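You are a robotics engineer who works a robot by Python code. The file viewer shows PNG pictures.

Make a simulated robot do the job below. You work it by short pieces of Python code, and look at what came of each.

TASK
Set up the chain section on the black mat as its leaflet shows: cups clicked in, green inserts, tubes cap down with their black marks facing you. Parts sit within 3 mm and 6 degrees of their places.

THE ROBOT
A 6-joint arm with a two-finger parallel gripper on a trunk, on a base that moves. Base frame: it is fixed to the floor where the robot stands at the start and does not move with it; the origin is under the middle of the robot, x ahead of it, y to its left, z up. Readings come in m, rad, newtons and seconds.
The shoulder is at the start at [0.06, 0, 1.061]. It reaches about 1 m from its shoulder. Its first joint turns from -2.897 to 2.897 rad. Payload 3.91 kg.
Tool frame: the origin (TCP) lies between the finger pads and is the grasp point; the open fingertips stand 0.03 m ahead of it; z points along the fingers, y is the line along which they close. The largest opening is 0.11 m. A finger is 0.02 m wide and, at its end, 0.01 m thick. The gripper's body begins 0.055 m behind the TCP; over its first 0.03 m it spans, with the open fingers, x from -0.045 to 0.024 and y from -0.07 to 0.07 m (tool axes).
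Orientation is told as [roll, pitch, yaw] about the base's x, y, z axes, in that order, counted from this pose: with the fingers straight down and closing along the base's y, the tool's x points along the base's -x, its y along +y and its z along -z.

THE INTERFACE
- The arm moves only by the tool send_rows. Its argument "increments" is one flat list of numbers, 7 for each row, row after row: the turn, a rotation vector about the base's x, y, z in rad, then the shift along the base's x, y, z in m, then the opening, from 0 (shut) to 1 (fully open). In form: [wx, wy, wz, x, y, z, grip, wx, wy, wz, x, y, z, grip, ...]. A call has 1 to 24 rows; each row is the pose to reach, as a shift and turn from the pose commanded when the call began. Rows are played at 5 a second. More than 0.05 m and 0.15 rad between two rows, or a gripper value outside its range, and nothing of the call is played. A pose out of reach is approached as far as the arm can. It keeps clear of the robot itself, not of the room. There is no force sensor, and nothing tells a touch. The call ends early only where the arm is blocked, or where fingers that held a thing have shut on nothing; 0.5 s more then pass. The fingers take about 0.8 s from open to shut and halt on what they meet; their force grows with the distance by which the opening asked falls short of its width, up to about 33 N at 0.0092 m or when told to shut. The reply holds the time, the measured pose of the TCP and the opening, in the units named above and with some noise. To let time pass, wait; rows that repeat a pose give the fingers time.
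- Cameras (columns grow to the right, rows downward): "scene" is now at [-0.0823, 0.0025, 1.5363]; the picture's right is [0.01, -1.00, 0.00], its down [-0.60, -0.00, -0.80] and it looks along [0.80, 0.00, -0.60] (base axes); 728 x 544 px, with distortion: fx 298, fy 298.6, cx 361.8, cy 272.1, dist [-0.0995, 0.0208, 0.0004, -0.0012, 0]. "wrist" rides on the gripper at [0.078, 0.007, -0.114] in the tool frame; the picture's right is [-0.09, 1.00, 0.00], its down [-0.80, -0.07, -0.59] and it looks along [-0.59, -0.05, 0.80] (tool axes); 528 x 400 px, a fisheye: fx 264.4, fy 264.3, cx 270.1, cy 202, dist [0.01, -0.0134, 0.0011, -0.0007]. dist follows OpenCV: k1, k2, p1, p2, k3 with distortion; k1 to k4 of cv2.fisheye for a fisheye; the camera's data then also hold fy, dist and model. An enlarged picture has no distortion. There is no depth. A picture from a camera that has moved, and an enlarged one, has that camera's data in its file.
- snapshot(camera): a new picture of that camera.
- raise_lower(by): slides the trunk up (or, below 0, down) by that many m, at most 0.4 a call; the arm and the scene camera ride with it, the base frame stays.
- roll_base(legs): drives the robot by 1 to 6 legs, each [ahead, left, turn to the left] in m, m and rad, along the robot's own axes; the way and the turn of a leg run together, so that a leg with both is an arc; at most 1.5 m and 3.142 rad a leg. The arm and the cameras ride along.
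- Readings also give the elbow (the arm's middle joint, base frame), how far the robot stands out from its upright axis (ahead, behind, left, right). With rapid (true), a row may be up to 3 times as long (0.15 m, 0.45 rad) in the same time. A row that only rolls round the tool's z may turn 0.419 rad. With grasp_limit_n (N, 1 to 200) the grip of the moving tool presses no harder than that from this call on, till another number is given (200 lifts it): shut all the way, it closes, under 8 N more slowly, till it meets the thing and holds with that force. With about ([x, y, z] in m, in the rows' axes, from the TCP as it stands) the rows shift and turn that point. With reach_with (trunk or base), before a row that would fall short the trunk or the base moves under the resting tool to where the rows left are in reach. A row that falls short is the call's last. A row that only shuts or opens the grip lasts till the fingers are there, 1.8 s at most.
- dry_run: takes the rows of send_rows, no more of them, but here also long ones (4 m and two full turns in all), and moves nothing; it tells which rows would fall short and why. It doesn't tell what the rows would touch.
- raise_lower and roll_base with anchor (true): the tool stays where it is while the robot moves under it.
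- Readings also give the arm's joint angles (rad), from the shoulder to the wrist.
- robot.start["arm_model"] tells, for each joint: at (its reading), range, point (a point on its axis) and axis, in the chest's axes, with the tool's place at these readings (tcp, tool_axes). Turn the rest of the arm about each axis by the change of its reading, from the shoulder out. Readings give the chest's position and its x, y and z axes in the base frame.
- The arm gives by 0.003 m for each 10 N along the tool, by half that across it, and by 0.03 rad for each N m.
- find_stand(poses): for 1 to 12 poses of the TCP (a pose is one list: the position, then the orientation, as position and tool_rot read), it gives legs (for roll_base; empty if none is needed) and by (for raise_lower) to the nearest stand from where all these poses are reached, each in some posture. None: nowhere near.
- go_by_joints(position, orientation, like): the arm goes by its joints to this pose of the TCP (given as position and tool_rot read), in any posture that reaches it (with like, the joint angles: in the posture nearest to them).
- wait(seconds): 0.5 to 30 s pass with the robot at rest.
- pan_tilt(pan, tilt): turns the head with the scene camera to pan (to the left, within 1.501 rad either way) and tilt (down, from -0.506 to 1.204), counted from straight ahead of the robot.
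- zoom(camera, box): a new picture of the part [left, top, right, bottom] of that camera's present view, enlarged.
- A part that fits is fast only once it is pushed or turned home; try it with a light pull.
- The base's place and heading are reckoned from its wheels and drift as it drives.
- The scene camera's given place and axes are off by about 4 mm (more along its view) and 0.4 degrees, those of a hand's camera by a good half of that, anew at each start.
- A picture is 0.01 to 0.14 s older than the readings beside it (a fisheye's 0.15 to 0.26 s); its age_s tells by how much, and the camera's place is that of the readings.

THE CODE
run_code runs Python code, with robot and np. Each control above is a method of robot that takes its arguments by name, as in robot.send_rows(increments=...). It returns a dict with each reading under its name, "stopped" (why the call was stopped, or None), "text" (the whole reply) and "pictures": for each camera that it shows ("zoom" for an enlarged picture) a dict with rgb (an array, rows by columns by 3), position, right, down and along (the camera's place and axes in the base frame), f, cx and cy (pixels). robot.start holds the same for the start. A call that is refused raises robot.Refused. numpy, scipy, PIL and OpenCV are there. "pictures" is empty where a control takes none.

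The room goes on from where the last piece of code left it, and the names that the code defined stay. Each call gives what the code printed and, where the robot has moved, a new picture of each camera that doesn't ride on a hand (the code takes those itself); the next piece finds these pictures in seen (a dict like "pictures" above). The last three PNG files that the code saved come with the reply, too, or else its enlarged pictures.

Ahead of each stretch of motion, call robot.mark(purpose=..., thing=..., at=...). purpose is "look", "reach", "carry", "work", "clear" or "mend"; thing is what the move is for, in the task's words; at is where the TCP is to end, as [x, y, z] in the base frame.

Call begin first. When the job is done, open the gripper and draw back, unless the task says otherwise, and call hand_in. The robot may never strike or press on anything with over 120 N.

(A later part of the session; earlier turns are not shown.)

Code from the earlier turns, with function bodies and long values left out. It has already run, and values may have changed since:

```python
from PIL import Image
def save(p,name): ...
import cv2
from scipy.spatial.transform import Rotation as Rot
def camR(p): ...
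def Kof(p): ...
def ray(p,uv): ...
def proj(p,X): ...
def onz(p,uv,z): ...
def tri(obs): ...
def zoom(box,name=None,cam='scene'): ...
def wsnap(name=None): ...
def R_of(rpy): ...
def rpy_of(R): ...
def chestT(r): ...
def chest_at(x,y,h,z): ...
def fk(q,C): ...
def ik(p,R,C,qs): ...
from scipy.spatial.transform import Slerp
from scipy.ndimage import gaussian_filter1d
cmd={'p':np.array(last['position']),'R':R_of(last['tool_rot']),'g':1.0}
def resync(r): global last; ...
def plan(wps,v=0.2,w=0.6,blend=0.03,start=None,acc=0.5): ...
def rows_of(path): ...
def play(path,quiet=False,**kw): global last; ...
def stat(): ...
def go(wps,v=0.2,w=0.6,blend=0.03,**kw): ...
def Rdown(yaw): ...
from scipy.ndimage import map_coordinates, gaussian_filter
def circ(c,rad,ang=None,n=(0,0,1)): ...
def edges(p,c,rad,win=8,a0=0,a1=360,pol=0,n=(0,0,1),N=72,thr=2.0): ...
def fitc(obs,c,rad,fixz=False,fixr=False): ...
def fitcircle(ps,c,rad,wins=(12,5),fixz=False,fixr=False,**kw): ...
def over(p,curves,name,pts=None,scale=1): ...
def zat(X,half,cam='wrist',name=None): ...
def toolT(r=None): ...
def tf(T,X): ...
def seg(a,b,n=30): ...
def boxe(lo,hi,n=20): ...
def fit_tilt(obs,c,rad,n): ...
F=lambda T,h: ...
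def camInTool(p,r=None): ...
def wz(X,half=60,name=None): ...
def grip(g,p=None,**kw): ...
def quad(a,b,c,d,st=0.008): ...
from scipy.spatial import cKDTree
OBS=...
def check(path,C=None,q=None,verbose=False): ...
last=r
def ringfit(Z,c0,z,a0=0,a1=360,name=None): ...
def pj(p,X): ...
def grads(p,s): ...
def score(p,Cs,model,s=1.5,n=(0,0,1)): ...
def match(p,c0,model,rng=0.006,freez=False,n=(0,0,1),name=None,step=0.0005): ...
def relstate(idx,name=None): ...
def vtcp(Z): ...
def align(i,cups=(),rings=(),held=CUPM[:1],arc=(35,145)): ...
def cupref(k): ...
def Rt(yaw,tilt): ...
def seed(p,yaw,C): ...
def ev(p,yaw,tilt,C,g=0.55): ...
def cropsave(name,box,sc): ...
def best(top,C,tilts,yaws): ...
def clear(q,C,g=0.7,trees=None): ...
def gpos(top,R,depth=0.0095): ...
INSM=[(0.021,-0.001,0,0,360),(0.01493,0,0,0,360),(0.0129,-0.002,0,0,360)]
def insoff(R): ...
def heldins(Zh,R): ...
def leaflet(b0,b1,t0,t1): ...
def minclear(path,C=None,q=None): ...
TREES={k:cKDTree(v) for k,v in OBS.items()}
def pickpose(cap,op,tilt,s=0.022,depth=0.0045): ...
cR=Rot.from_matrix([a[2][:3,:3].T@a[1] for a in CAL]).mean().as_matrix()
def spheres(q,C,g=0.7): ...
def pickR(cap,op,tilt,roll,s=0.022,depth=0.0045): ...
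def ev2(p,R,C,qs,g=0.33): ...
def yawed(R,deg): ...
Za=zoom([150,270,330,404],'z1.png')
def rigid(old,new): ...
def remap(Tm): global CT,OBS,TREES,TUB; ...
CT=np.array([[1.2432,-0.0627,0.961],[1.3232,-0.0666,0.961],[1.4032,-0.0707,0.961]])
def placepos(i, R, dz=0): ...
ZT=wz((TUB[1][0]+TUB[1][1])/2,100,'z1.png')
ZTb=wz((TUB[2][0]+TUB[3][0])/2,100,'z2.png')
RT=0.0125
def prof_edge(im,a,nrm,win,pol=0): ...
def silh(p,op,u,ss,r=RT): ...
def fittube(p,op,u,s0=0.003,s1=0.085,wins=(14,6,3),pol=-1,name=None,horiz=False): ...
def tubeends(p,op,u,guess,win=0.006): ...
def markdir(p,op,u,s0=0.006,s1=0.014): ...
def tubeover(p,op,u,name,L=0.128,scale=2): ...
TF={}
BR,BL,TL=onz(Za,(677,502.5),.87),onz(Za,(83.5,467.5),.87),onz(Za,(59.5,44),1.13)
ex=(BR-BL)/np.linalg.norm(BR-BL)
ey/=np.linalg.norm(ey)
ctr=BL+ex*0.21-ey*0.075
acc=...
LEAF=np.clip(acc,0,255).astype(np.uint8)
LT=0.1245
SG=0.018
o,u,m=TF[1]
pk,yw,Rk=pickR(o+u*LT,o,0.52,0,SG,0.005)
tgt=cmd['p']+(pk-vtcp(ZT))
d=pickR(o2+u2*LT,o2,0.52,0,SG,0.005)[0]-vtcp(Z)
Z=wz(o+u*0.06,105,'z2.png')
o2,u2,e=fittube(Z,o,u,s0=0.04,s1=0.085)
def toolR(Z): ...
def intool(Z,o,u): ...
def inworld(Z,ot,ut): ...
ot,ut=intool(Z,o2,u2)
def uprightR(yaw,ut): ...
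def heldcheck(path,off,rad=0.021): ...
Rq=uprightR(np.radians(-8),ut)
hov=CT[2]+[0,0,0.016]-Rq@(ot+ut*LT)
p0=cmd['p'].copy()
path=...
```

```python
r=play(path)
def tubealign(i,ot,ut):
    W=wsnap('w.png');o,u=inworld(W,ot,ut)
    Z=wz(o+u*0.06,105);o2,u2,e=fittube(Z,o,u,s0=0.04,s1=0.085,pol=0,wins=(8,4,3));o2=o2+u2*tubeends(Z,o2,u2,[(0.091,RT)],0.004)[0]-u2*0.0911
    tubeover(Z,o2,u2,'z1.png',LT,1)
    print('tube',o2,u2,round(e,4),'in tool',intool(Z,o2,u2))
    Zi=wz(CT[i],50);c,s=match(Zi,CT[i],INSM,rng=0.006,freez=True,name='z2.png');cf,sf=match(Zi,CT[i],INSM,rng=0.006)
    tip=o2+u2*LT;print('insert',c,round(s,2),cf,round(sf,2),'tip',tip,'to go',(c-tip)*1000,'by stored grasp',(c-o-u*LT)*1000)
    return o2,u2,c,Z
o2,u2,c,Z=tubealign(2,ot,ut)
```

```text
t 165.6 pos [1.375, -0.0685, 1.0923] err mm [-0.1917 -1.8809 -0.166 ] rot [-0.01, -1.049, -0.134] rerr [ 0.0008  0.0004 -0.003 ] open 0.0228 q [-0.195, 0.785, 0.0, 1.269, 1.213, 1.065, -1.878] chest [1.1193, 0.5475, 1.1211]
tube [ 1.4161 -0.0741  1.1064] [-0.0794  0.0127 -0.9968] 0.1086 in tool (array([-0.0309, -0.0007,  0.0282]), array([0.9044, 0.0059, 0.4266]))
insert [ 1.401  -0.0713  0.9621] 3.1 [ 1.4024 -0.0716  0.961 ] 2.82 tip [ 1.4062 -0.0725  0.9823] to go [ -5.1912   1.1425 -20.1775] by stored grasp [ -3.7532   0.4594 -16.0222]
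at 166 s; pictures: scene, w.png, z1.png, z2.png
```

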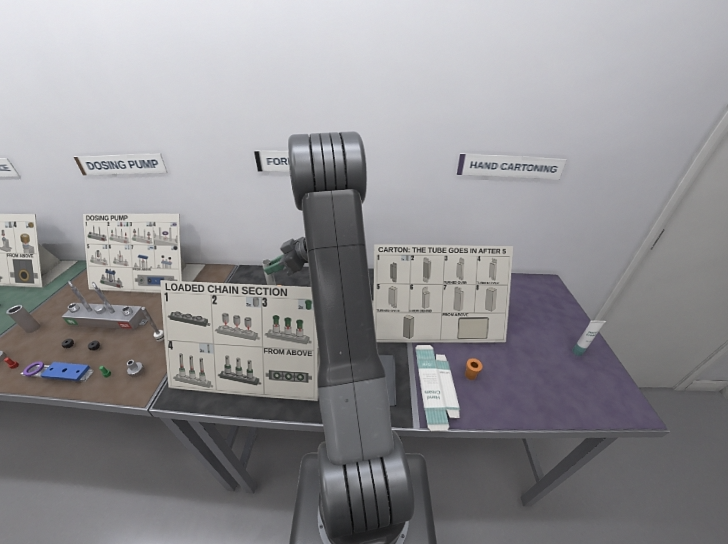

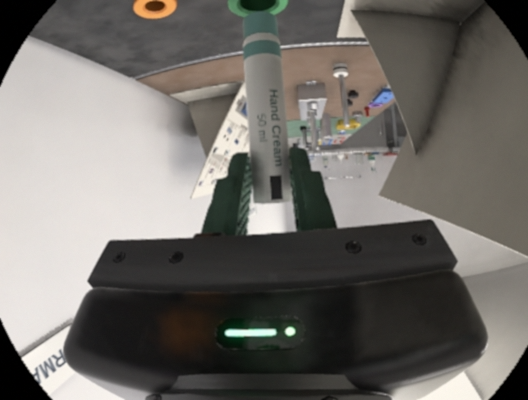

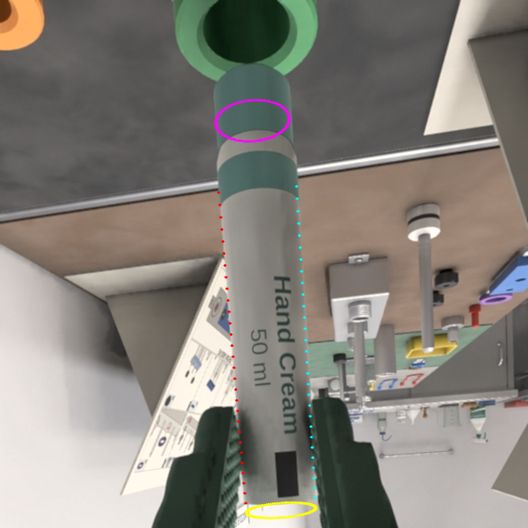

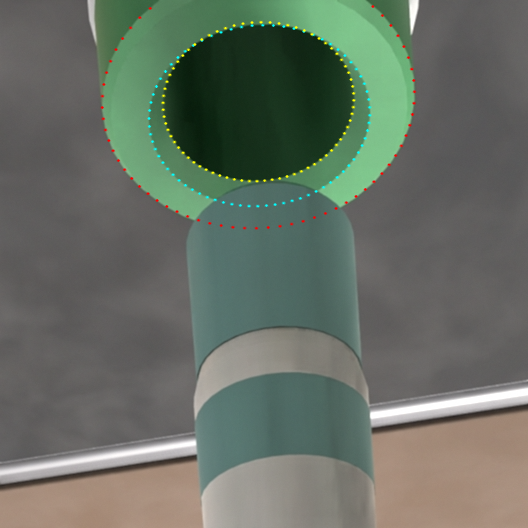

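```python
def tubealign(i,ot,ut):
    W=wsnap('w.png');o,u=inworld(W,ot,ut)
    Z=wz(o+u*0.06,105);Zi=wz(o+u*0.125,60)
    print('open end, mark',tubeends(Z,o,u,[(0,RT)],0.004),'bands',tubeends(Zi,o,u,[(0.091,RT),(0.101,RT)],0.004))
    over(Z,silh(Z,o,u,np.linspace(0,0.105,30))+[circ(o+u*s,RT,n=u) for s in (0,0.0911,0.101)],'z1.png',scale=2)
    c,s=match(Zi,CT[i],INSM,rng=0.006,freez=True);cf,sf=match(Zi,CT[i],INSM,rng=0.006)
    over(Zi,silh(Zi,o,u,np.linspace(0.06,0.105,30))+[circ(o+u*s_,r_,n=u) for s_,r_ in ((0.0911,RT),(LT,0.0105))]+[circ(c,0.01493)],'z2.png',scale=2)
    tip=o+u*LT;print('u',u,'insert',c,round(s,2),cf,round(sf,2),'tip',tip,'to go',(c-tip)*1000,(cf-tip)*1000)
    return o,u,c,cf,Z,Zi
o,u,c,cf,Z,Zi=tubealign(2,ot,ut)
print(fittube(Zi,o,u,s0=0.092,s1=0.1,pol=0,wins=(5,3)))
```

```text
open end, mark [0.0013] bands [0.0941 0.1042]
u [ 0.0002  0.0012 -1.    ] insert [ 1.401  -0.0713  0.9622] 3.01 [ 1.4025 -0.0716  0.961 ] 2.8 tip [ 1.4048 -0.0718  0.9781] to go [ -3.807    0.4858 -15.9727] [ -2.3228   0.2274 -17.1253]
(array([ 1.291 , -0.0408,  1.227 ]), array([-0.3118,  0.0724, -0.9474]), 2.0499745035165717e-06)
at 166 s; pictures: w.png, z1.png, z2.png
```

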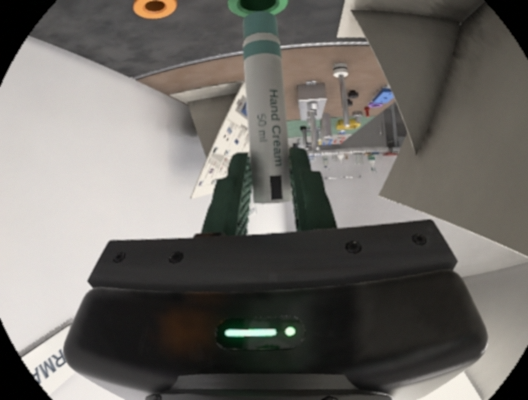

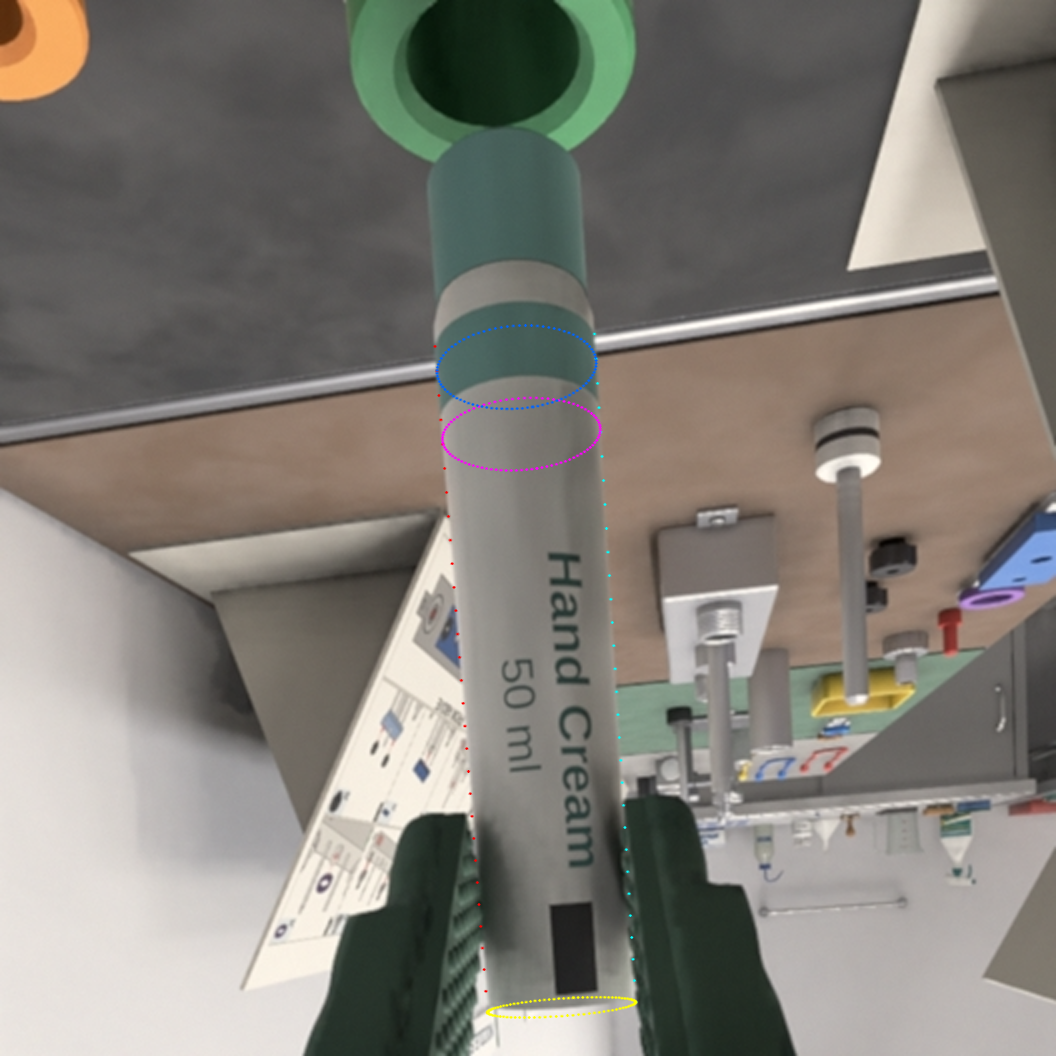

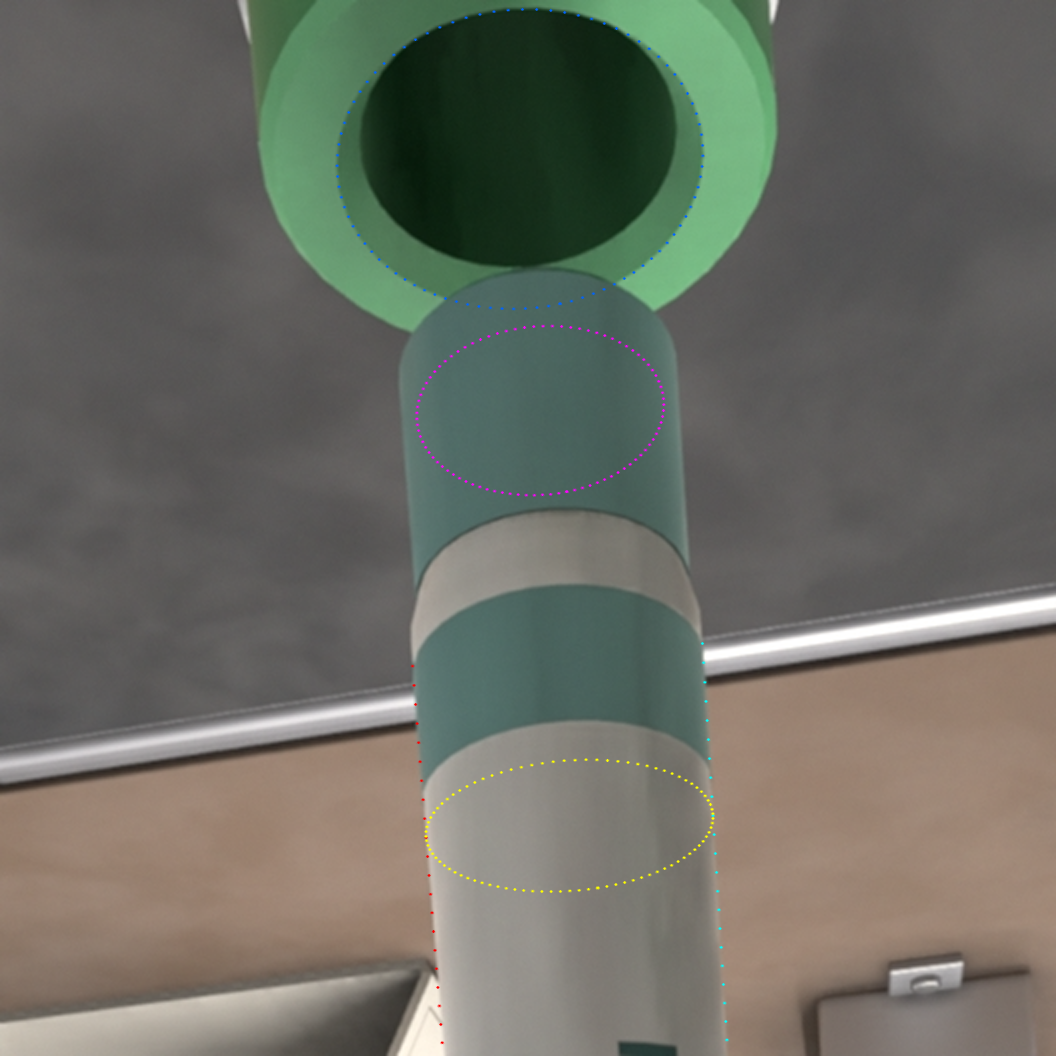

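```python
from scipy.signal import find_peaks
def axial(p,o,u,dirv,r=RT,s0=-0.006,s1=0.14,thr=0.6):
    ss=np.arange(s0,s1,0.0001);q=proj(p,o+np.outer(ss,u)+r*dirv);im=np.asarray(p['rgb'],float)
    vv=np.array([map_coordinates(im[:,:,k],[q[:,1],q[:,0]],order=1,mode='nearest') for k in range(3)]);g=np.linalg.norm(gaussian_filter1d(vv,2.5,axis=1,order=1,mode='nearest'),axis=0)
    k,_=find_peaks(g,height=thr*4,distance=6);return ss[k],q[k]
for nm,Zx,(a,b,m) in (('T1',ZT,TF[1]),('T2',ZT,TF[2]),('T3',ZTb,TF[3])):
    s,_=axial(Zx,a,b,m);print(nm,s[(s<0.0175)|(s>0.08)])
m,wd=markdir(Z,o,u);s,_=axial(Z,o,u,m);print('now',s[(s<0.0175)|(s>0.08)],m,wd)
```

```text
T1 [0.     0.0023 0.0159 0.0911 0.101  0.1065 0.1235 0.1292]
T2 [-0.0041  0.      0.0021  0.016   0.0912  0.1012  0.1029]
T3 [0.     0.0023 0.0159 0.0907 0.1005 0.1059 0.1231 0.1286]
now [0.0012 0.0033 0.0174 0.0941 0.1043 0.1097 0.128 ] [-0.9232  0.3843  0.0003] 31.0
at 166 s; pictures: none, as the robot has not moved
```

```python
OT=np.array([-0.0205,0,0.0182]);ot=np.array([OT[0]+0.0005,ot[1],OT[2]+0.0003])
robot.mark(purpose='work',thing='tube',at=[float(x) for x in cmd['p']-[0,0,0.07]])
p0=cmd['p']+[-0.0003,0.0001,0]
r=go([(p0-[0,0,0.026],None,None)],v=0.04)
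W=wsnap('w.png');Zi=wz(CT[2]+[0,0,0.005],55,'z1.png');o,u=inworld(Zi,ot,ut);print(match(Zi,CT[2],INSM,rng=0.004,freez=True),o+u*0.114)
Z=wz(o+u*0.06,105);m,wd=markdir(Z,o,u);s,_=axial(Z,o,u,m);print('now',s[(s<0.0175)|(s>0.08)],m,wd)
```

```text
t 167.0 pos [1.3748, -0.068, 1.0657] err mm [-0.0917 -1.4809 -0.766 ] rot [-0.009, -1.05, -0.132] rerr [ 0.0011 -0.0007 -0.0002] open 0.0228 q [-0.192, 0.827, 0.0, 1.281, 1.239, 1.049, -1.936] chest [1.1193, 0.5474, 1.1211]
(array([ 1.4011, -0.0708,  0.9604]), np.float64(2.540639283130293)) [ 1.4024 -0.0717  0.963 ]
now [0.0006 0.0026 0.0165 0.0921 0.1021 0.1075 0.1172 0.1193 0.1247 0.1368 0.139 ] [-0.9208  0.3901 -0.0004] 30.5
at 167 s; pictures: scene, w.png, z1.png
```

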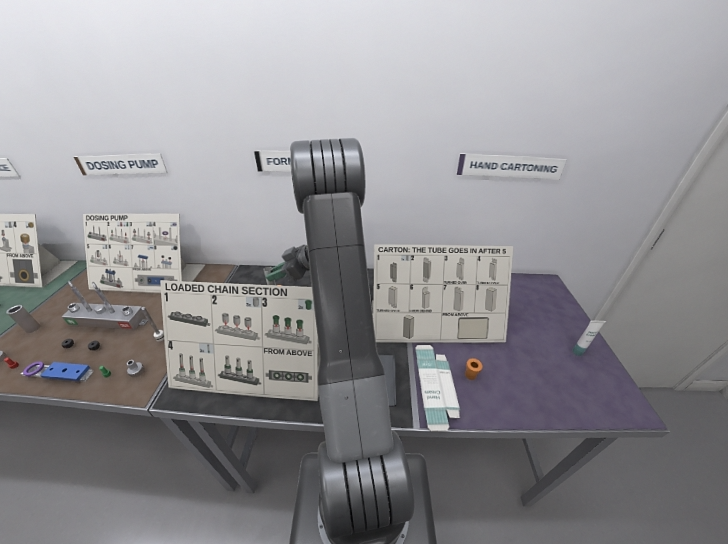

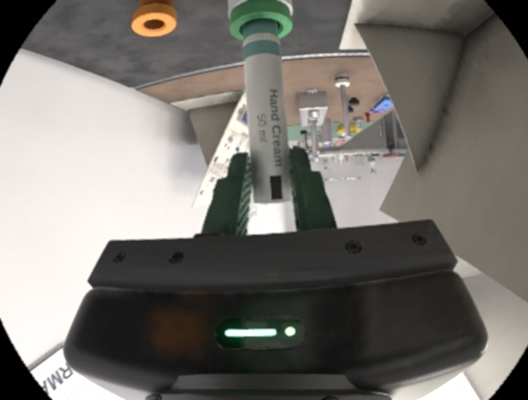

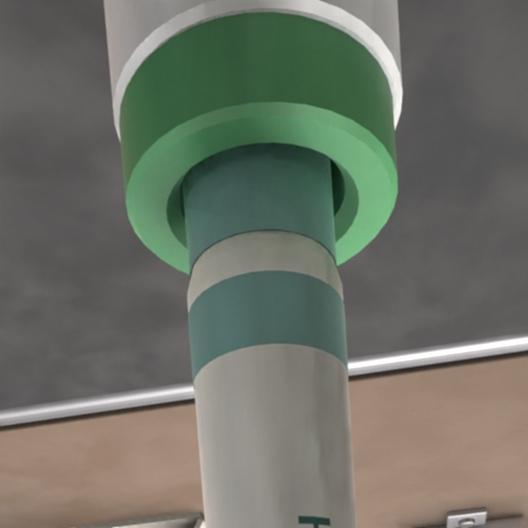

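```python
p0=cmd['p']+[-0.0006,0.0009,0]
path=plan([(p0-[0,0,0.004],None,None),(p0-[0,0,0.0465],None,None)],v=0.035,blend=0.003);check(path)
r=play(path)
W=wsnap('w.png');Zi=wz(CT[2]+[0,0,0.005],55,'z1.png');o,u=inworld(Zi,ot,ut);c,s=match(Zi,CT[2],INSM,rng=0.004,freez=True);print(c,s,o,o-c)
Z=wz(o+u*0.04,85,'z2.png');m,wd=markdir(Z,o,u);s,_=axial(Z,o,u,m);print('now',s[(s<0.0175)|(s>0.06)],m,wd,np.degrees(np.arctan2(m[1],m[0])))
```

```text
n 10 ikerr 0.0000 maxdq 0.01 {'black': (0.034, 'fore', 9), 'purple': (0.079, 'wristR', 8), 'wall': (0.24, 'wristL', 8), 'tube75': (0.694, 'fore', 8), 'table': (0.117, 'cam', 9), 'chain': (0.025, 'cam', 9)} q end [-0.188   0.9074  0.      1.2907  1.2874  1.0243 -2.0382]
t 169.3 pos [1.3731, -0.0662, 1.0219] err mm [-1.1917 -0.5809  1.934 ] rot [-0.011, -1.054, -0.132] rerr [-0.0004 -0.0045 -0.0019] open 0.0228 q [-0.183, 0.908, 0.0, 1.286, 1.29, 1.031, -2.037] chest [1.119, 0.5472, 1.1218]
[ 1.4019 -0.0718  0.9605] 1.9556347016798423 [ 1.4022 -0.0719  1.0309] [ 0.0004 -0.0002  0.0705]
now [0.0005 0.0026 0.0165 0.0603 0.0616 0.0631 0.0642 0.0666 0.0677 0.0707 0.0716 0.0749 0.0866] [-0.9194  0.3933 -0.0038] 31.250000000000004 156.83912413810137
at 169 s; pictures: scene, w.png, z1.png, z2.png
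```

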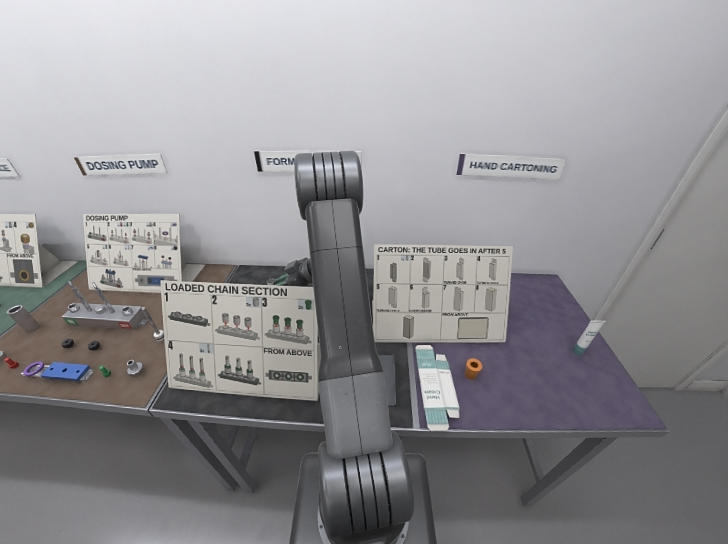

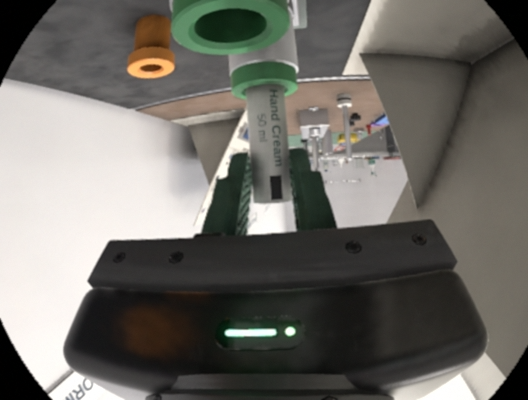

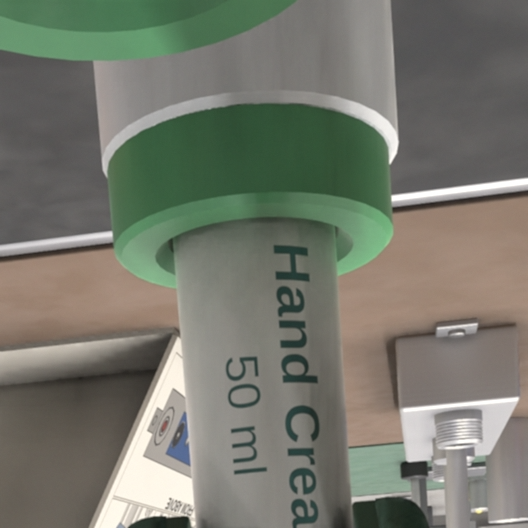

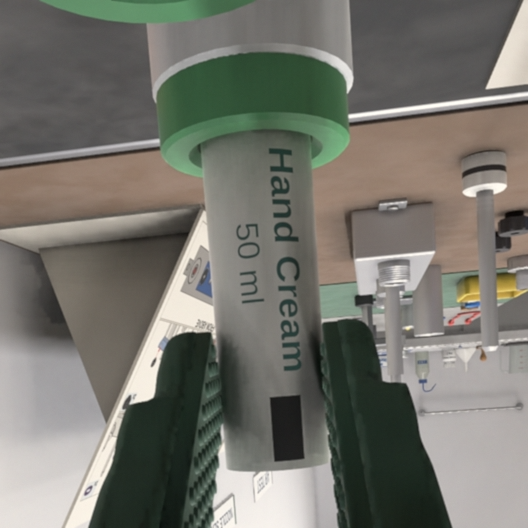

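```python
def swingup(top,Z,yaw):
    off=cmd['p']-vtcp(Z)
    t=np.r_[top[:2]+off[:2],top[2]+0.006]
    r=grip(0.36,cmd['p']+[0,0,0.002],quiet=True)
    piv=np.r_[t[:2],top[2]-0.016];R0=cmd['R'];R1=Rdown(yaw);a=R0.T@(piv-cmd['p']);b=R1.T@(piv-t)
    sl=Slerp([0,1],Rot.from_matrix([R0,R1]))
    wp=[(piv-sl(f).as_matrix()@(a+(b-a)*f),sl(f).as_matrix(),0.36) for f in np.linspace(0.125,1,8)]
    path=plan(wp,v=0.1,w=0.5,blend=0);check(path);assert minclear(path)>0.02
    return play(path)
TOPM=[(RT,0,0,0,360)]
def tubetop(i,name='z1.png'):
    Zi=wz(CT[i]+[0,0,0.03],60);g=CT[i]+[0,0,0.070]
    c,s=match(Zi,CT[i],[INSM[0],INSM[1]],rng=0.004,freez=True)
    Z=wz(g-[0,0,0.008],42)
    t,s2=match(Z,g,TOPM,rng=0.004,freez=True);tf_,s3=match(Z,c+[0,0,0.070],TOPM,rng=0.004)
    dn=np.array([0,0,-1.]);m,wd=markdir(Z,tf_,dn);az=np.degrees(np.arctan2(m[1],m[0]));m2,_=markdir(Z,t,dn)
    over(Z,[circ(tf_,RT),seg(tf_+RT*m,tf_+RT*m+0.05*dn)]+silh(Z,tf_,dn,np.linspace(0,.07,20)),name)
    print('insert',c,round(s,2),'top',t,round(s2,2),tf_,round(s3,2),'top-vtcp',(tf_-vtcp(Z))*1000,'mark az %.1f (%.1f) width %.1f'%(az,np.degrees(np.arctan2(m2[1],m2[0])),wd))
    return tf_,az,Z
robot.mark(purpose='reach',thing='tube',at=[1.403,-0.071,1.037])
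r=swingup(o,Zi,np.radians(-8))
W=wsnap('w.png');top,az,Z=tubetop(2)
```

```text
n 13 ikerr 0.0000 maxdq 0.14 {'black': (0.037, 'fore', 0), 'purple': (0.082, 'wristR', 0), 'wall': (0.238, 'body', 11), 'tube75': (0.697, 'fore', 0), 'table': (0.123, 'cam', 0), 'chain': (0.03, 'cam', 0)} q end [-0.576   0.9004  0.      1.0654 -0.0017  1.1749 -0.8569]
t 173.0 pos [1.4018, -0.0706, 1.0376] err mm [ 1.8246 -1.1413  0.6649] rot [0.0, -0.004, -0.139] rerr [-0.0006 -0.004   0.0006] open 0.0398 q [-0.572, 0.904, 0.0, 1.059, 0.003, 1.173, -0.862] chest [1.1202, 0.5473, 1.1215]
insert [ 1.4016 -0.071   0.961 ] 2.48 top [ 1.4051 -0.0717  1.0252] 5.31 [ 1.4014 -0.0708  1.031 ] 5.15 top-vtcp [-0.9703  0.0316 -5.2678] mark az 157.0 (156.5) width 32.5
at 173 s; pictures: scene, w.png, z1.png
```

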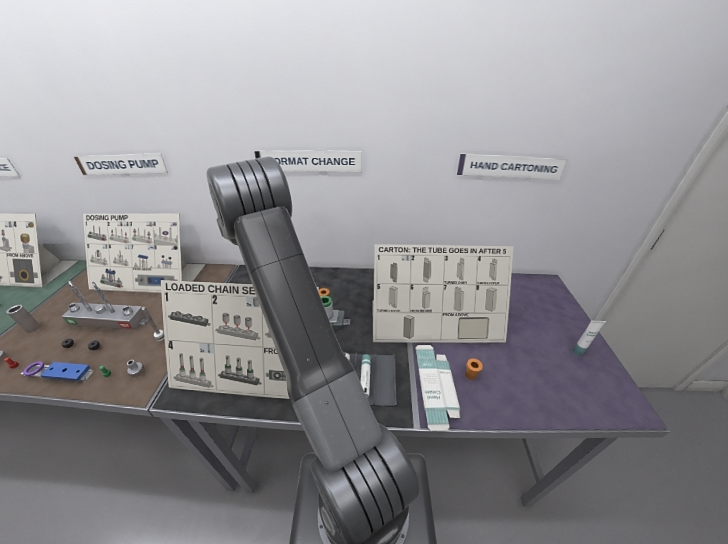

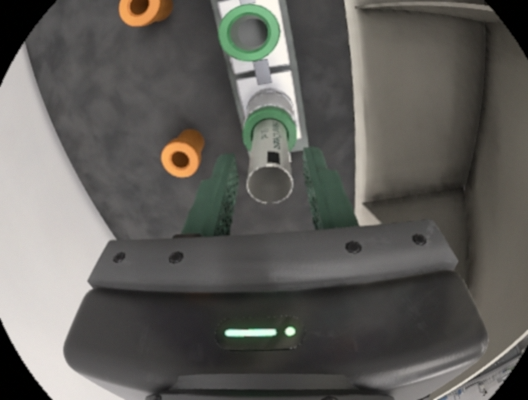

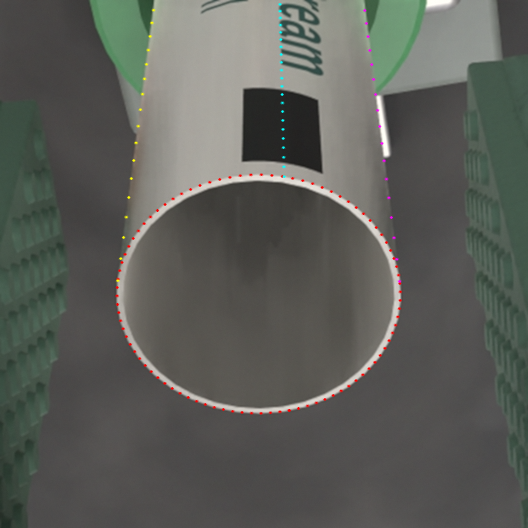

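```python
AZ=87.13
def twist(i,top,az,Z):
    d=(top-vtcp(Z))*[0.8,0.8,0]
    robot.mark(purpose='work',thing='tube',at=[float(x) for x in cmd['p']+d])
    r=grip(0.0,cmd['p']+d,grasp_limit_n=12)
    top,az,Z=tubetop(i)
    path=plan([(None,yawed(cmd['R'],AZ-az),None)],v=0.1,w=0.6);check(path);assert minclear(path)>0.02
    r=play(path)
    wsnap('w.png');return tubetop(i)
top,az,Z=twist(2,top,az,Z)
def chaindir(idx):
    cs=[]
    for k in idx:
        Zk=wz(CT[k],50);c,s=match(Zk,CT[k],INSM,rng=0.005);cs.append(c);print(k,c,round(s,2))
    d=cs[-1]-cs[0];print('front az',np.degrees(np.arctan2(d[1],d[0]))+90)
chaindir([0,1,2])
```

```text
t 175.5 pos [1.4014, -0.0707, 1.0376] err mm [ 2.2009 -1.2666  0.6649] rot [0.0, 0.004, -0.139] rerr [0.0006 0.004  0.0006] open 0.0233 q [-0.572, 0.906, 0.0, 1.056, -0.003, 1.18, -0.859] chest [1.1201, 0.5474, 1.1215]
insert [ 1.4026 -0.072   0.9629] 2.58 top [ 1.4046 -0.0727  1.0298] 4.15 [ 1.4027 -0.0718  1.0329] 2.66 top-vtcp [ 0.1371  0.4915 -4.2827] mark az 159.8 (157.3) width 31.8
n 14 ikerr 0.0000 maxdq 0.11 {'black': (0.033, 'cam', 13), 'purple': (0.217, 'cam', 0), 'wall': (0.23, 'body', 4), 'tube75': (0.718, 'upper', 0), 'table': (0.22, 'body', 0), 'chain': (0.127, 'body', 0)} q end [-0.5739  0.903   0.      1.0617 -0.001   1.1756  0.41  ]
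t 178.5 pos [1.4004, -0.0709, 1.0367] err mm [ 1.2009 -1.4666 -0.2351] rot [0.002, 0.002, -1.406] rerr [ 0.0023 -0.0016  0.0028] open 0.0233 q [-0.572, 0.904, 0.0, 1.059, 0.002, 1.176, 0.407] chest [1.1201, 0.5474, 1.1215]
insert [ 1.4028 -0.07    0.9625] 2.4 top [ 1.4025 -0.0733  1.0279] 3.54 [ 1.4019 -0.0704  1.0325] 3.16 top-vtcp [-0.0992  0.3262 -4.3081] mark az 84.4 (85.5) width 32.0
0 [ 1.2432 -0.0591  0.961 ] 3.9
1 [ 1.3234 -0.0646  0.961 ] 3.12
2 [ 1.4028 -0.0704  0.961 ] 2.27
front az 85.93037000295293
at 178 s; pictures: scene, w.png, z1.png
```

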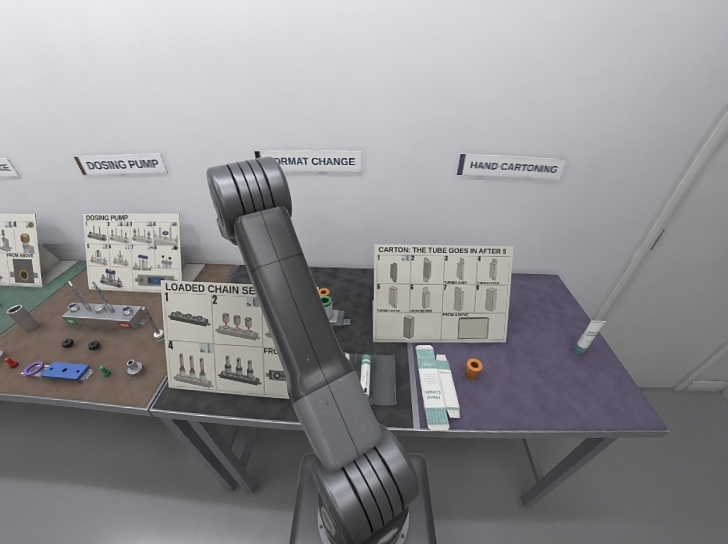

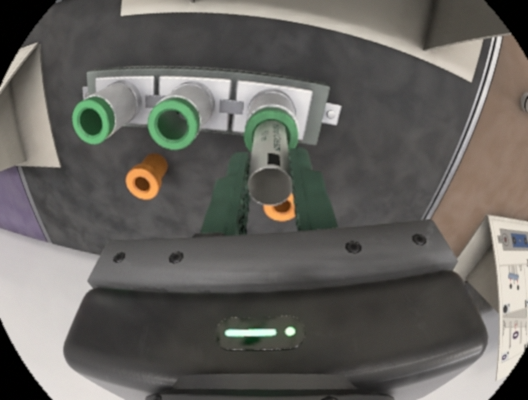

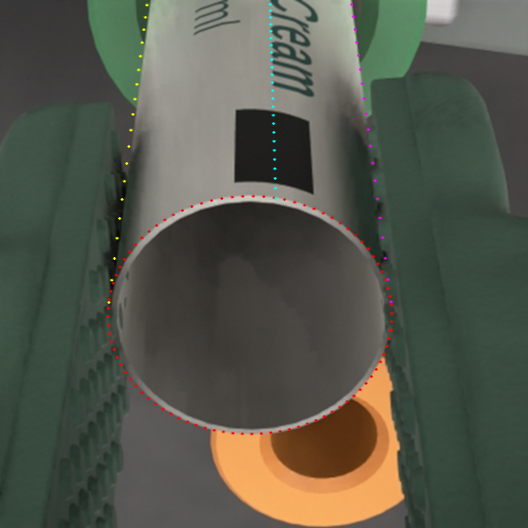

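```python
chaindir([0,1,2])
cs=[]
for k in range(3):
    Zk=wz(CT[k],50);c,s=match(Zk,CT[k],INSM,rng=0.005,freez=True,name='z1.png' if k==0 else None);print(k,c,s,Zk['age_s'])
W=wsnap();print(np.degrees(rpy_of(toolR(W))))
Ze=zoom([70,50,350,160],'z2.png','wrist')
print(onz(W,[(121,14),(471,81)],0.869),onz(W,[(89,70.5),(329,87)],0.886))
```

```text
0 [ 1.2432 -0.0591  0.961 ] 3.81
1 [ 1.3234 -0.0646  0.961 ] 3.42
2 [ 1.4028 -0.0704  0.961 ] 2.21
front az 85.9306839933766
0 [ 1.2442 -0.0586  0.9623] 3.8570714057500806 0.189
1 [ 1.3239 -0.0641  0.9624] 3.377931257221429 0.189
2 [ 1.4028 -0.07    0.9626] 2.297909411491659 0.189
[  0.0284   0.0187 -80.6693]
[[1.2328 0.0386 0.869 ]
 [1.6489 0.0062 0.869 ]] [[ 1.1952 -0.0208  0.886 ]
 [ 1.4591 -0.0402  0.886 ]]
at 178 s; pictures: z1.png, z2.png
```

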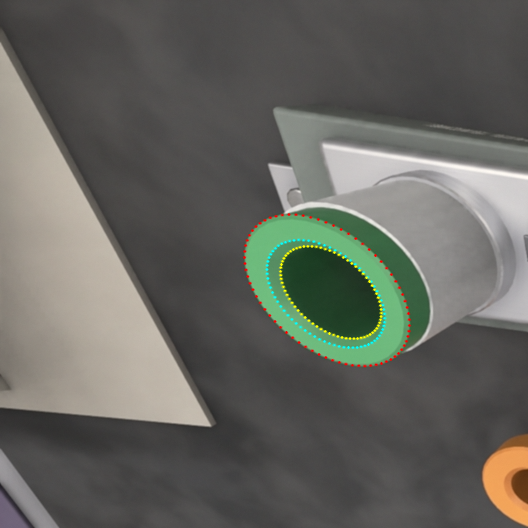

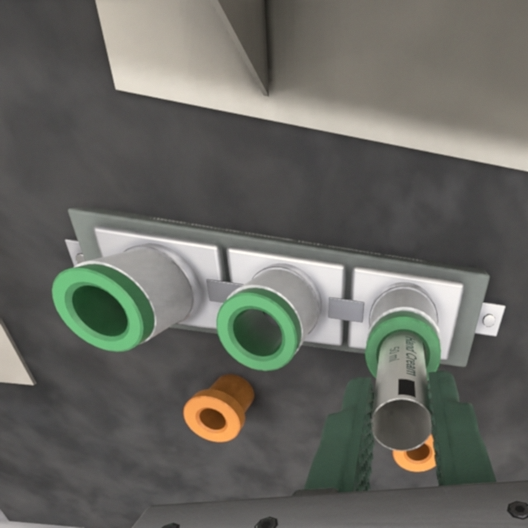

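```python
r=go([(None,yawed(cmd['R'],2.5),None)],v=0.1,w=0.15)
robot.mark(purpose='clear',thing='tube',at=[1.40,-0.07,1.10])
r=grip(0.34)
top,az,Z=tubetop(2);chaindir([0,1,2])
```

```text
t 179.4 pos [1.3995, -0.0699, 1.0371] err mm [ 0.3009 -0.4666  0.1649] rot [0.002, 0.003, -1.364] rerr [ 0.0033 -0.0013  0.0012] open 0.0233 q [-0.572, 0.906, 0.0, 1.054, 0.002, 1.182, 0.361] chest [1.1201, 0.5473, 1.1215]
t 180.2 pos [1.3994, -0.0698, 1.037] err mm [ 0.2009 -0.3666  0.0649] rot [-0.003, -0.002, -1.362] rerr [-0.0026  0.0025  0.0032] open 0.0375 q [-0.572, 0.904, 0.0, 1.061, -0.002, 1.173, 0.365] chest [1.1201, 0.5473, 1.1215]
insert [ 1.4012 -0.0699  0.9616] 2.5 top [ 1.4013 -0.0724  1.028 ] 4.07 [ 1.4006 -0.07    1.0316] 4.3 top-vtcp [ 0.1018  0.8087 -4.2485] mark az 87.1 (88.5) width 32.3
0 [ 1.2423 -0.062   0.961 ] 4.0
1 [ 1.3221 -0.0658  0.961 ] 3.49
2 [ 1.4012 -0.07    0.961 ] 2.24
front az 87.1133459884151
at 180 s; pictures: scene, z1.png
```

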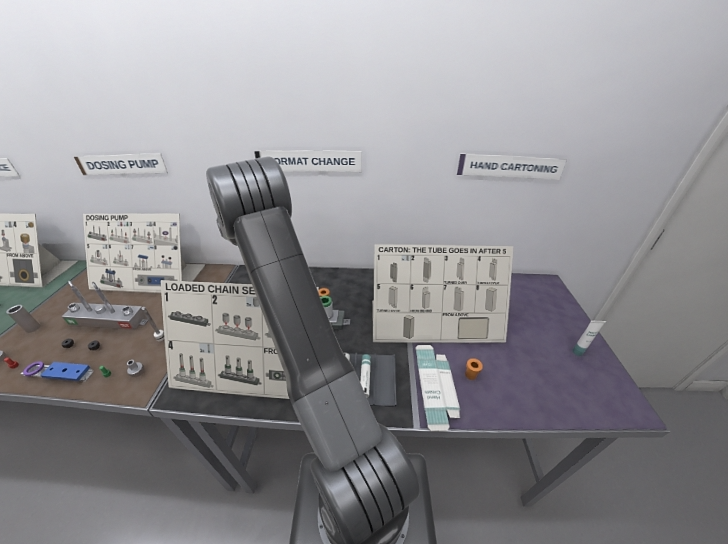

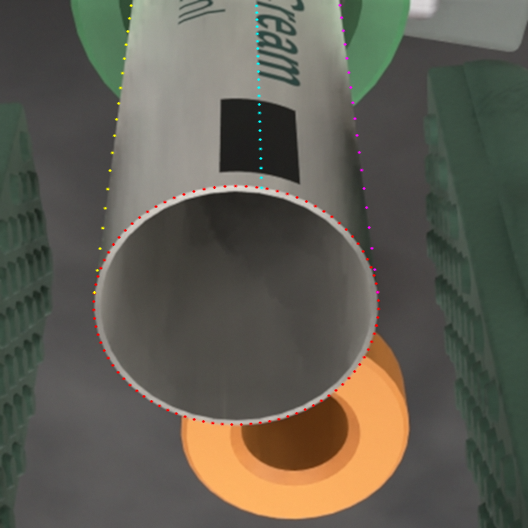

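```python
C=chestT(last)
def addtube(i):
    OBS['tube%d'%i]=np.concatenate([circ(CT[i]+[0,0,z],RT,np.arange(8)*np.pi/4) for z in np.arange(0,0.0701,0.01)]);TREES['tube%d'%i]=cKDTree(OBS['tube%d'%i])
o3=np.array([1.1728,0.0880,0.8815]);u3=TF[3][1]
for roll in (0.17,0.2,0.23,0.26,0.29):
    print('roll',roll,[(t,)+ev2(*pickR(o3+u3*LT,o3,t,roll,SG,0.0045)[::2],C,seed(o3,-np.pi/2,C),0.3) for t in (0.45,0.5,0.55,0.6,0.65)])
```

```text
roll 0.17 [(0.45, 0.009, 'bl:foreoff'), (0.5, 0.013, 'bl:foreoff'), (0.55, 0.016, 'bl:foreoff'), (0.6, 0.02, 'bl:foreoff'), (0.65, 0.013, 'pu:wristR')]
roll 0.2 [(0.45, 0.014, 'bl:foreoff'), (0.5, 0.018, 'bl:foreoff'), (0.55, 0.02, 'bl:foreoff'), (0.6, 0.021, 'pu:wristR'), (0.65, 0.01, 'pu:wristR')]
roll 0.23 [(0.45, 0.02, 'bl:foreoff'), (0.5, 0.023, 'bl:foreoff'), (0.55, 0.025, 'bl:foreoff'), (0.6, 0.02, 'pu:wristR'), (0.65, 0.009, 'pu:wristR')]
roll 0.26 [(0.45, 0.025, 'bl:foreoff'), (0.5, 0.028, 'bl:foreoff'), (0.55, 0.025, 'pu:body'), (0.6, 0.019, 'pu:body'), (0.65, 0.008, 'pu:wristR')]
roll 0.29 [(0.45, 0.031, 'bl:foreoff'), (0.5, 0.029, 'pu:body'), (0.55, 0.023, 'pu:body'), (0.6, 0.018, 'pu:body'), (0.65, 0.008, 'pu:wristR')]
at 180 s; pictures: none, as the robot has not moved
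```

```python
TILT,ROLL=0.52,0.25
pk,yw,Rk=pickR(o3+u3*LT,o3,TILT,ROLL,SG,0.0045);upv=np.array([-np.sin(ROLL),0,np.cos(ROLL)])
p0=cmd['p'].copy()
path=plan([(p0+[0,0,0.06],None,None),([1.30,-0.05,1.17],Rt(np.radians(-84),0.1),None),([1.16,0.02,1.17],Rt(np.radians(-90),0.3),None),(pk+upv*0.14+[-0.005,-0.005,0],Rk,0.3),(pk+upv*0.035,Rk,0.3)],v=0.16,blend=0.025)
q=check(path,verbose=False);print(minclear(path))
qq=np.array(last['joint angles'])
for p,R,g in path:
    qq,e=ik(p,R,C,qq);o_=clear(qq,C,g);print(p,o_['black'],o_['purple'])
check(plan([(pk,None,None)],start=path[-1],v=0.04),q=q);
```

```text
n 22 ikerr 0.0000 maxdq 0.07 {'black': (0.037, 'cam', 0), 'purple': (0.044, 'body', 21), 'wall': (0.245, 'body', 0), 'tube75': (0.592, 'body', 17), 'table': (0.084, 'body', 21), 'chain': (0.078, 'body', 21)} q end [-0.1105  0.8884  0.      1.5361  0.3101  1.2303 -0.0955]
0.037
[ 1.3992 -0.0694  1.0429] (0.037, 'cam') (0.246, 'body')
[ 1.3992 -0.0694  1.0606] (0.049, 'cam') (0.247, 'body')
[ 1.3968 -0.069   1.0881] (0.071, 'cam') (0.248, 'body')
[ 1.3807 -0.0658  1.1105] (0.092, 'cam') (0.236, 'body')
[ 1.3563 -0.061   1.1286] (0.108, 'body') (0.217, 'body')
[ 1.3318 -0.0562  1.1466] (0.105, 'finger') (0.199, 'body')
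[ 1.307  -0.0507  1.1632] (0.101, 'finger') (0.183, 'body')
[ 1.2806 -0.0403  1.1699] (0.093, 'finger') (0.164, 'body')
[ 1.2531 -0.0265  1.17  ] (0.081, 'finger') (0.144, 'body')
[ 1.2255 -0.0128  1.17  ] (0.068, 'finger') (0.129, 'body')
[1.198 0.001 1.17 ] (0.056, 'finger') (0.119, 'body')
[1.1716 0.0148 1.1685] (0.052, 'finger') (0.115, 'body')
[1.156  0.0292 1.1535] (0.05, 'finger') (0.11, 'body')
[1.149  0.044  1.1276] (0.051, 'finger') (0.104, 'body')
[1.1422 0.0588 1.1015] (0.054, 'body') (0.1, 'body')
[1.1354 0.0736 1.0754] (0.048, 'body') (0.096, 'body')
[1.1302 0.0871 1.0489] (0.053, 'body') (0.091, 'body')
[1.1338 0.0931 1.0206] (0.054, 'body') (0.081, 'body')
[1.1427 0.0946 0.9912] (0.051, 'body') (0.067, 'body')
[1.1511 0.0959 0.9638] (0.053, 'body') (0.055, 'body')
[1.1563 0.0968 0.9468] (0.046, 'foreoff') (0.047, 'body')
[1.158  0.0971 0.9411] (0.043, 'foreoff') (0.044, 'body')
n 7 ikerr 0.0000 maxdq 0.02 {'black': (0.027, 'foreoff', 5), 'purple': (0.028, 'body', 6), 'wall': (0.309, 'wristL', 0), 'tube75': (0.613, 'body', 0), 'table': (0.051, 'body', 6), 'chain': (0.063, 'body', 6)} q end [-0.1275  0.9596  0.      1.5282  0.327   1.1668 -0.1058]
at 180 s; pictures: none, as the robot has not moved
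```

```python
robot.mark(purpose='reach',thing='tube',at=[float(x) for x in pk])
r=play(path);addtube(2)
W=wsnap('w.png');Z=wz(o3+u3*0.06,105)
o2,u2,e=fittube(Z,o3,u3,s0=0.008,s1=0.085,horiz=True);m,wd=markdir(Z,o2,u2);s,_=axial(Z,o2,u2,m);print(o2,u2,e,m,wd,s[(s<0.0175)|(s>0.08)])
tubeover(Z,o2,u2,'z1.png',LT,1)
print(pickR(o2+u2*LT,o2,TILT,ROLL,SG,0.0045)[0]-vtcp(Z),pk-cmd['p'])
Zs=zoom([280,200,400,330],'z2.png')
```

```text
t 185.0 pos [1.1592, 0.0953, 0.9413] err mm [ 1.2182 -1.7557  0.2086] rot [0.285, 0.505, -1.47] rerr [0.0026 0.0013 0.0053] open 0.0345 q [-0.112, 0.892, 0.0, 1.529, 0.307, 1.237, -0.096] chest [1.1197, 0.5482, 1.1214]
[1.1734 0.088  0.8819] [0.0473 0.9989 0.    ] 0.0012546441433428437 [ 0.1995 -0.0094  0.9799] 31.0 [0.0001 0.0024 0.0161 0.0911 0.1009 0.1063 0.1234 0.1271]
[ 0.0081  0.0017 -0.0338] [ 0.0087  0.     -0.0339]
at 185 s; pictures: scene, w.png, z1.png, z2.png
```

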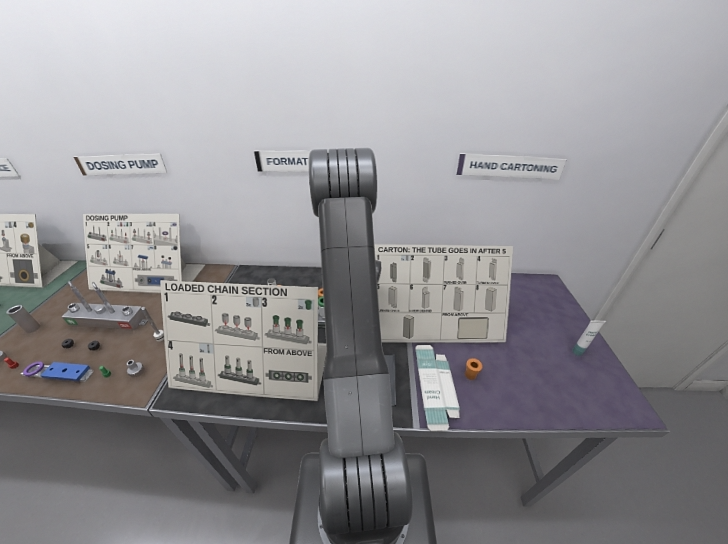

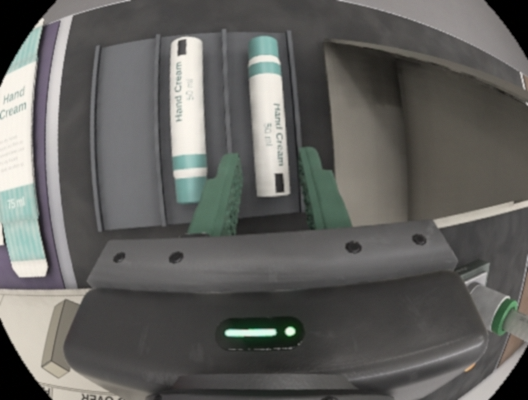

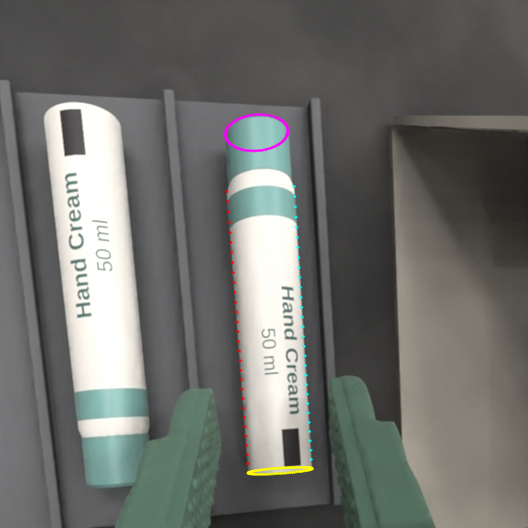

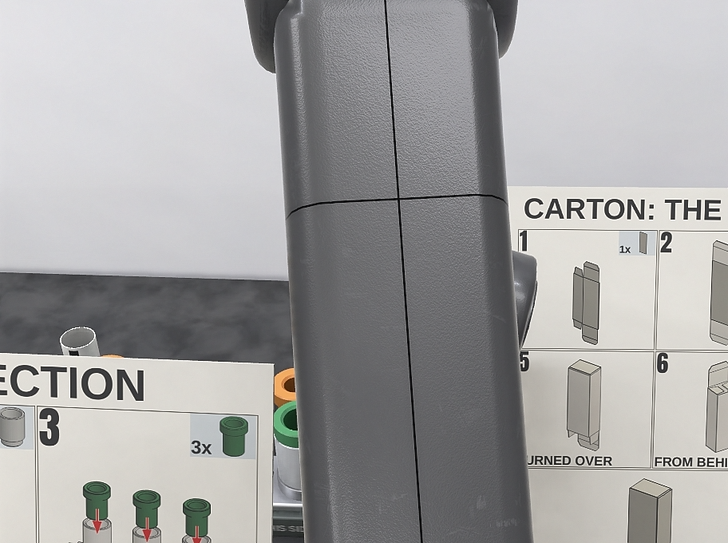

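```python
tgt=cmd['p']+pickR(o2+u2*LT,o2,TILT,ROLL,SG,0.0045)[0]-vtcp(Z)
r=go([(tgt+upv*0.001,None,0.3)],v=0.045)
REF=np.array([0.0,0.0022,0.016,0.0913,0.1012,0.1067])
def refit(Z,o,u):
    """correct axial shift and distance from the printed features"""
    for it in range(2):
        m,wd=markdir(Z,o,u);s,_=axial(Z,o,u,m);k=np.array([s[np.argmin(np.abs(s-x))] for x in REF[2:]]);a,b=np.polyfit(REF[2:],k,1)
        O=np.array(Z['position']);o=O+(o+u*b-O)/a
    print('refit',round(a,4),round(b,5),(k-REF[2:])*1000,'mark',m,wd);return o,m
Z=wz(o2+u2*0.06,105,'z1.png');o2,u2,e=fittube(Z,o2,u2,s0=0.04,s1=0.085,horiz=True);o2,m=refit(Z,o2,u2)
d=pickR(o2+u2*LT,o2,TILT,ROLL,SG,0.005)[0]-vtcp(Z);print(o2,u2,e,d)
assert np.linalg.norm(d)<0.004
r=grip(0.0,cmd['p']+d*[1,0,1],grasp_limit_n=15)
Z=wz(o2+u2*0.06,105,'z2.png');o2,u2,e=fittube(Z,o2,u2,s0=0.04,s1=0.085,horiz=True);o2,m=refit(Z,o2,u2);ot,ut=intool(Z,o2,u2);print(o2,u2,e,ot,ut)
```

```text
t 186.7 pos [1.1658, 0.097, 0.9072] err mm [-0.0698 -1.7086 -1.0137] rot [0.285, 0.505, -1.472] rerr [0.0026 0.0013 0.0033] open 0.0345 q [-0.127, 0.958, 0.0, 1.527, 0.323, 1.171, -0.106] chest [1.1197, 0.5481, 1.1214]
refit 1.0013 -0.0001 [-0.1  0.1  0.1 -0.1] mark [ 0.2104 -0.0097  0.9776] 31.5
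[1.1739 0.0885 0.8799] [0.0459 0.9989 0.    ] 0.0013011088103699955 [ 0.0003  0.0005 -0.0025]
t 187.9 pos [1.1657, 0.0972, 0.9058] err mm [-0.4235 -1.5086  0.0897] rot [0.285, 0.503, -1.472] rerr [0.0006 0.0011 0.0033] open 0.0239 q [-0.127, 0.962, 0.0, 1.529, 0.323, 1.164, -0.108] chest [1.1197, 0.548, 1.1214]
refit 0.9984 5e-05 [ 0.   0.   0.  -0.3] mark [ 0.2082 -0.0094  0.9781] 31.249999999999996
[1.1723 0.0879 0.8814] [0.0451 0.999  0.    ] 0.0013385890573923073 [-0.0197 -0.0001  0.0174] [0.8673 0.0046 0.4978]
at 188 s; pictures: scene, z1.png, z2.png
```

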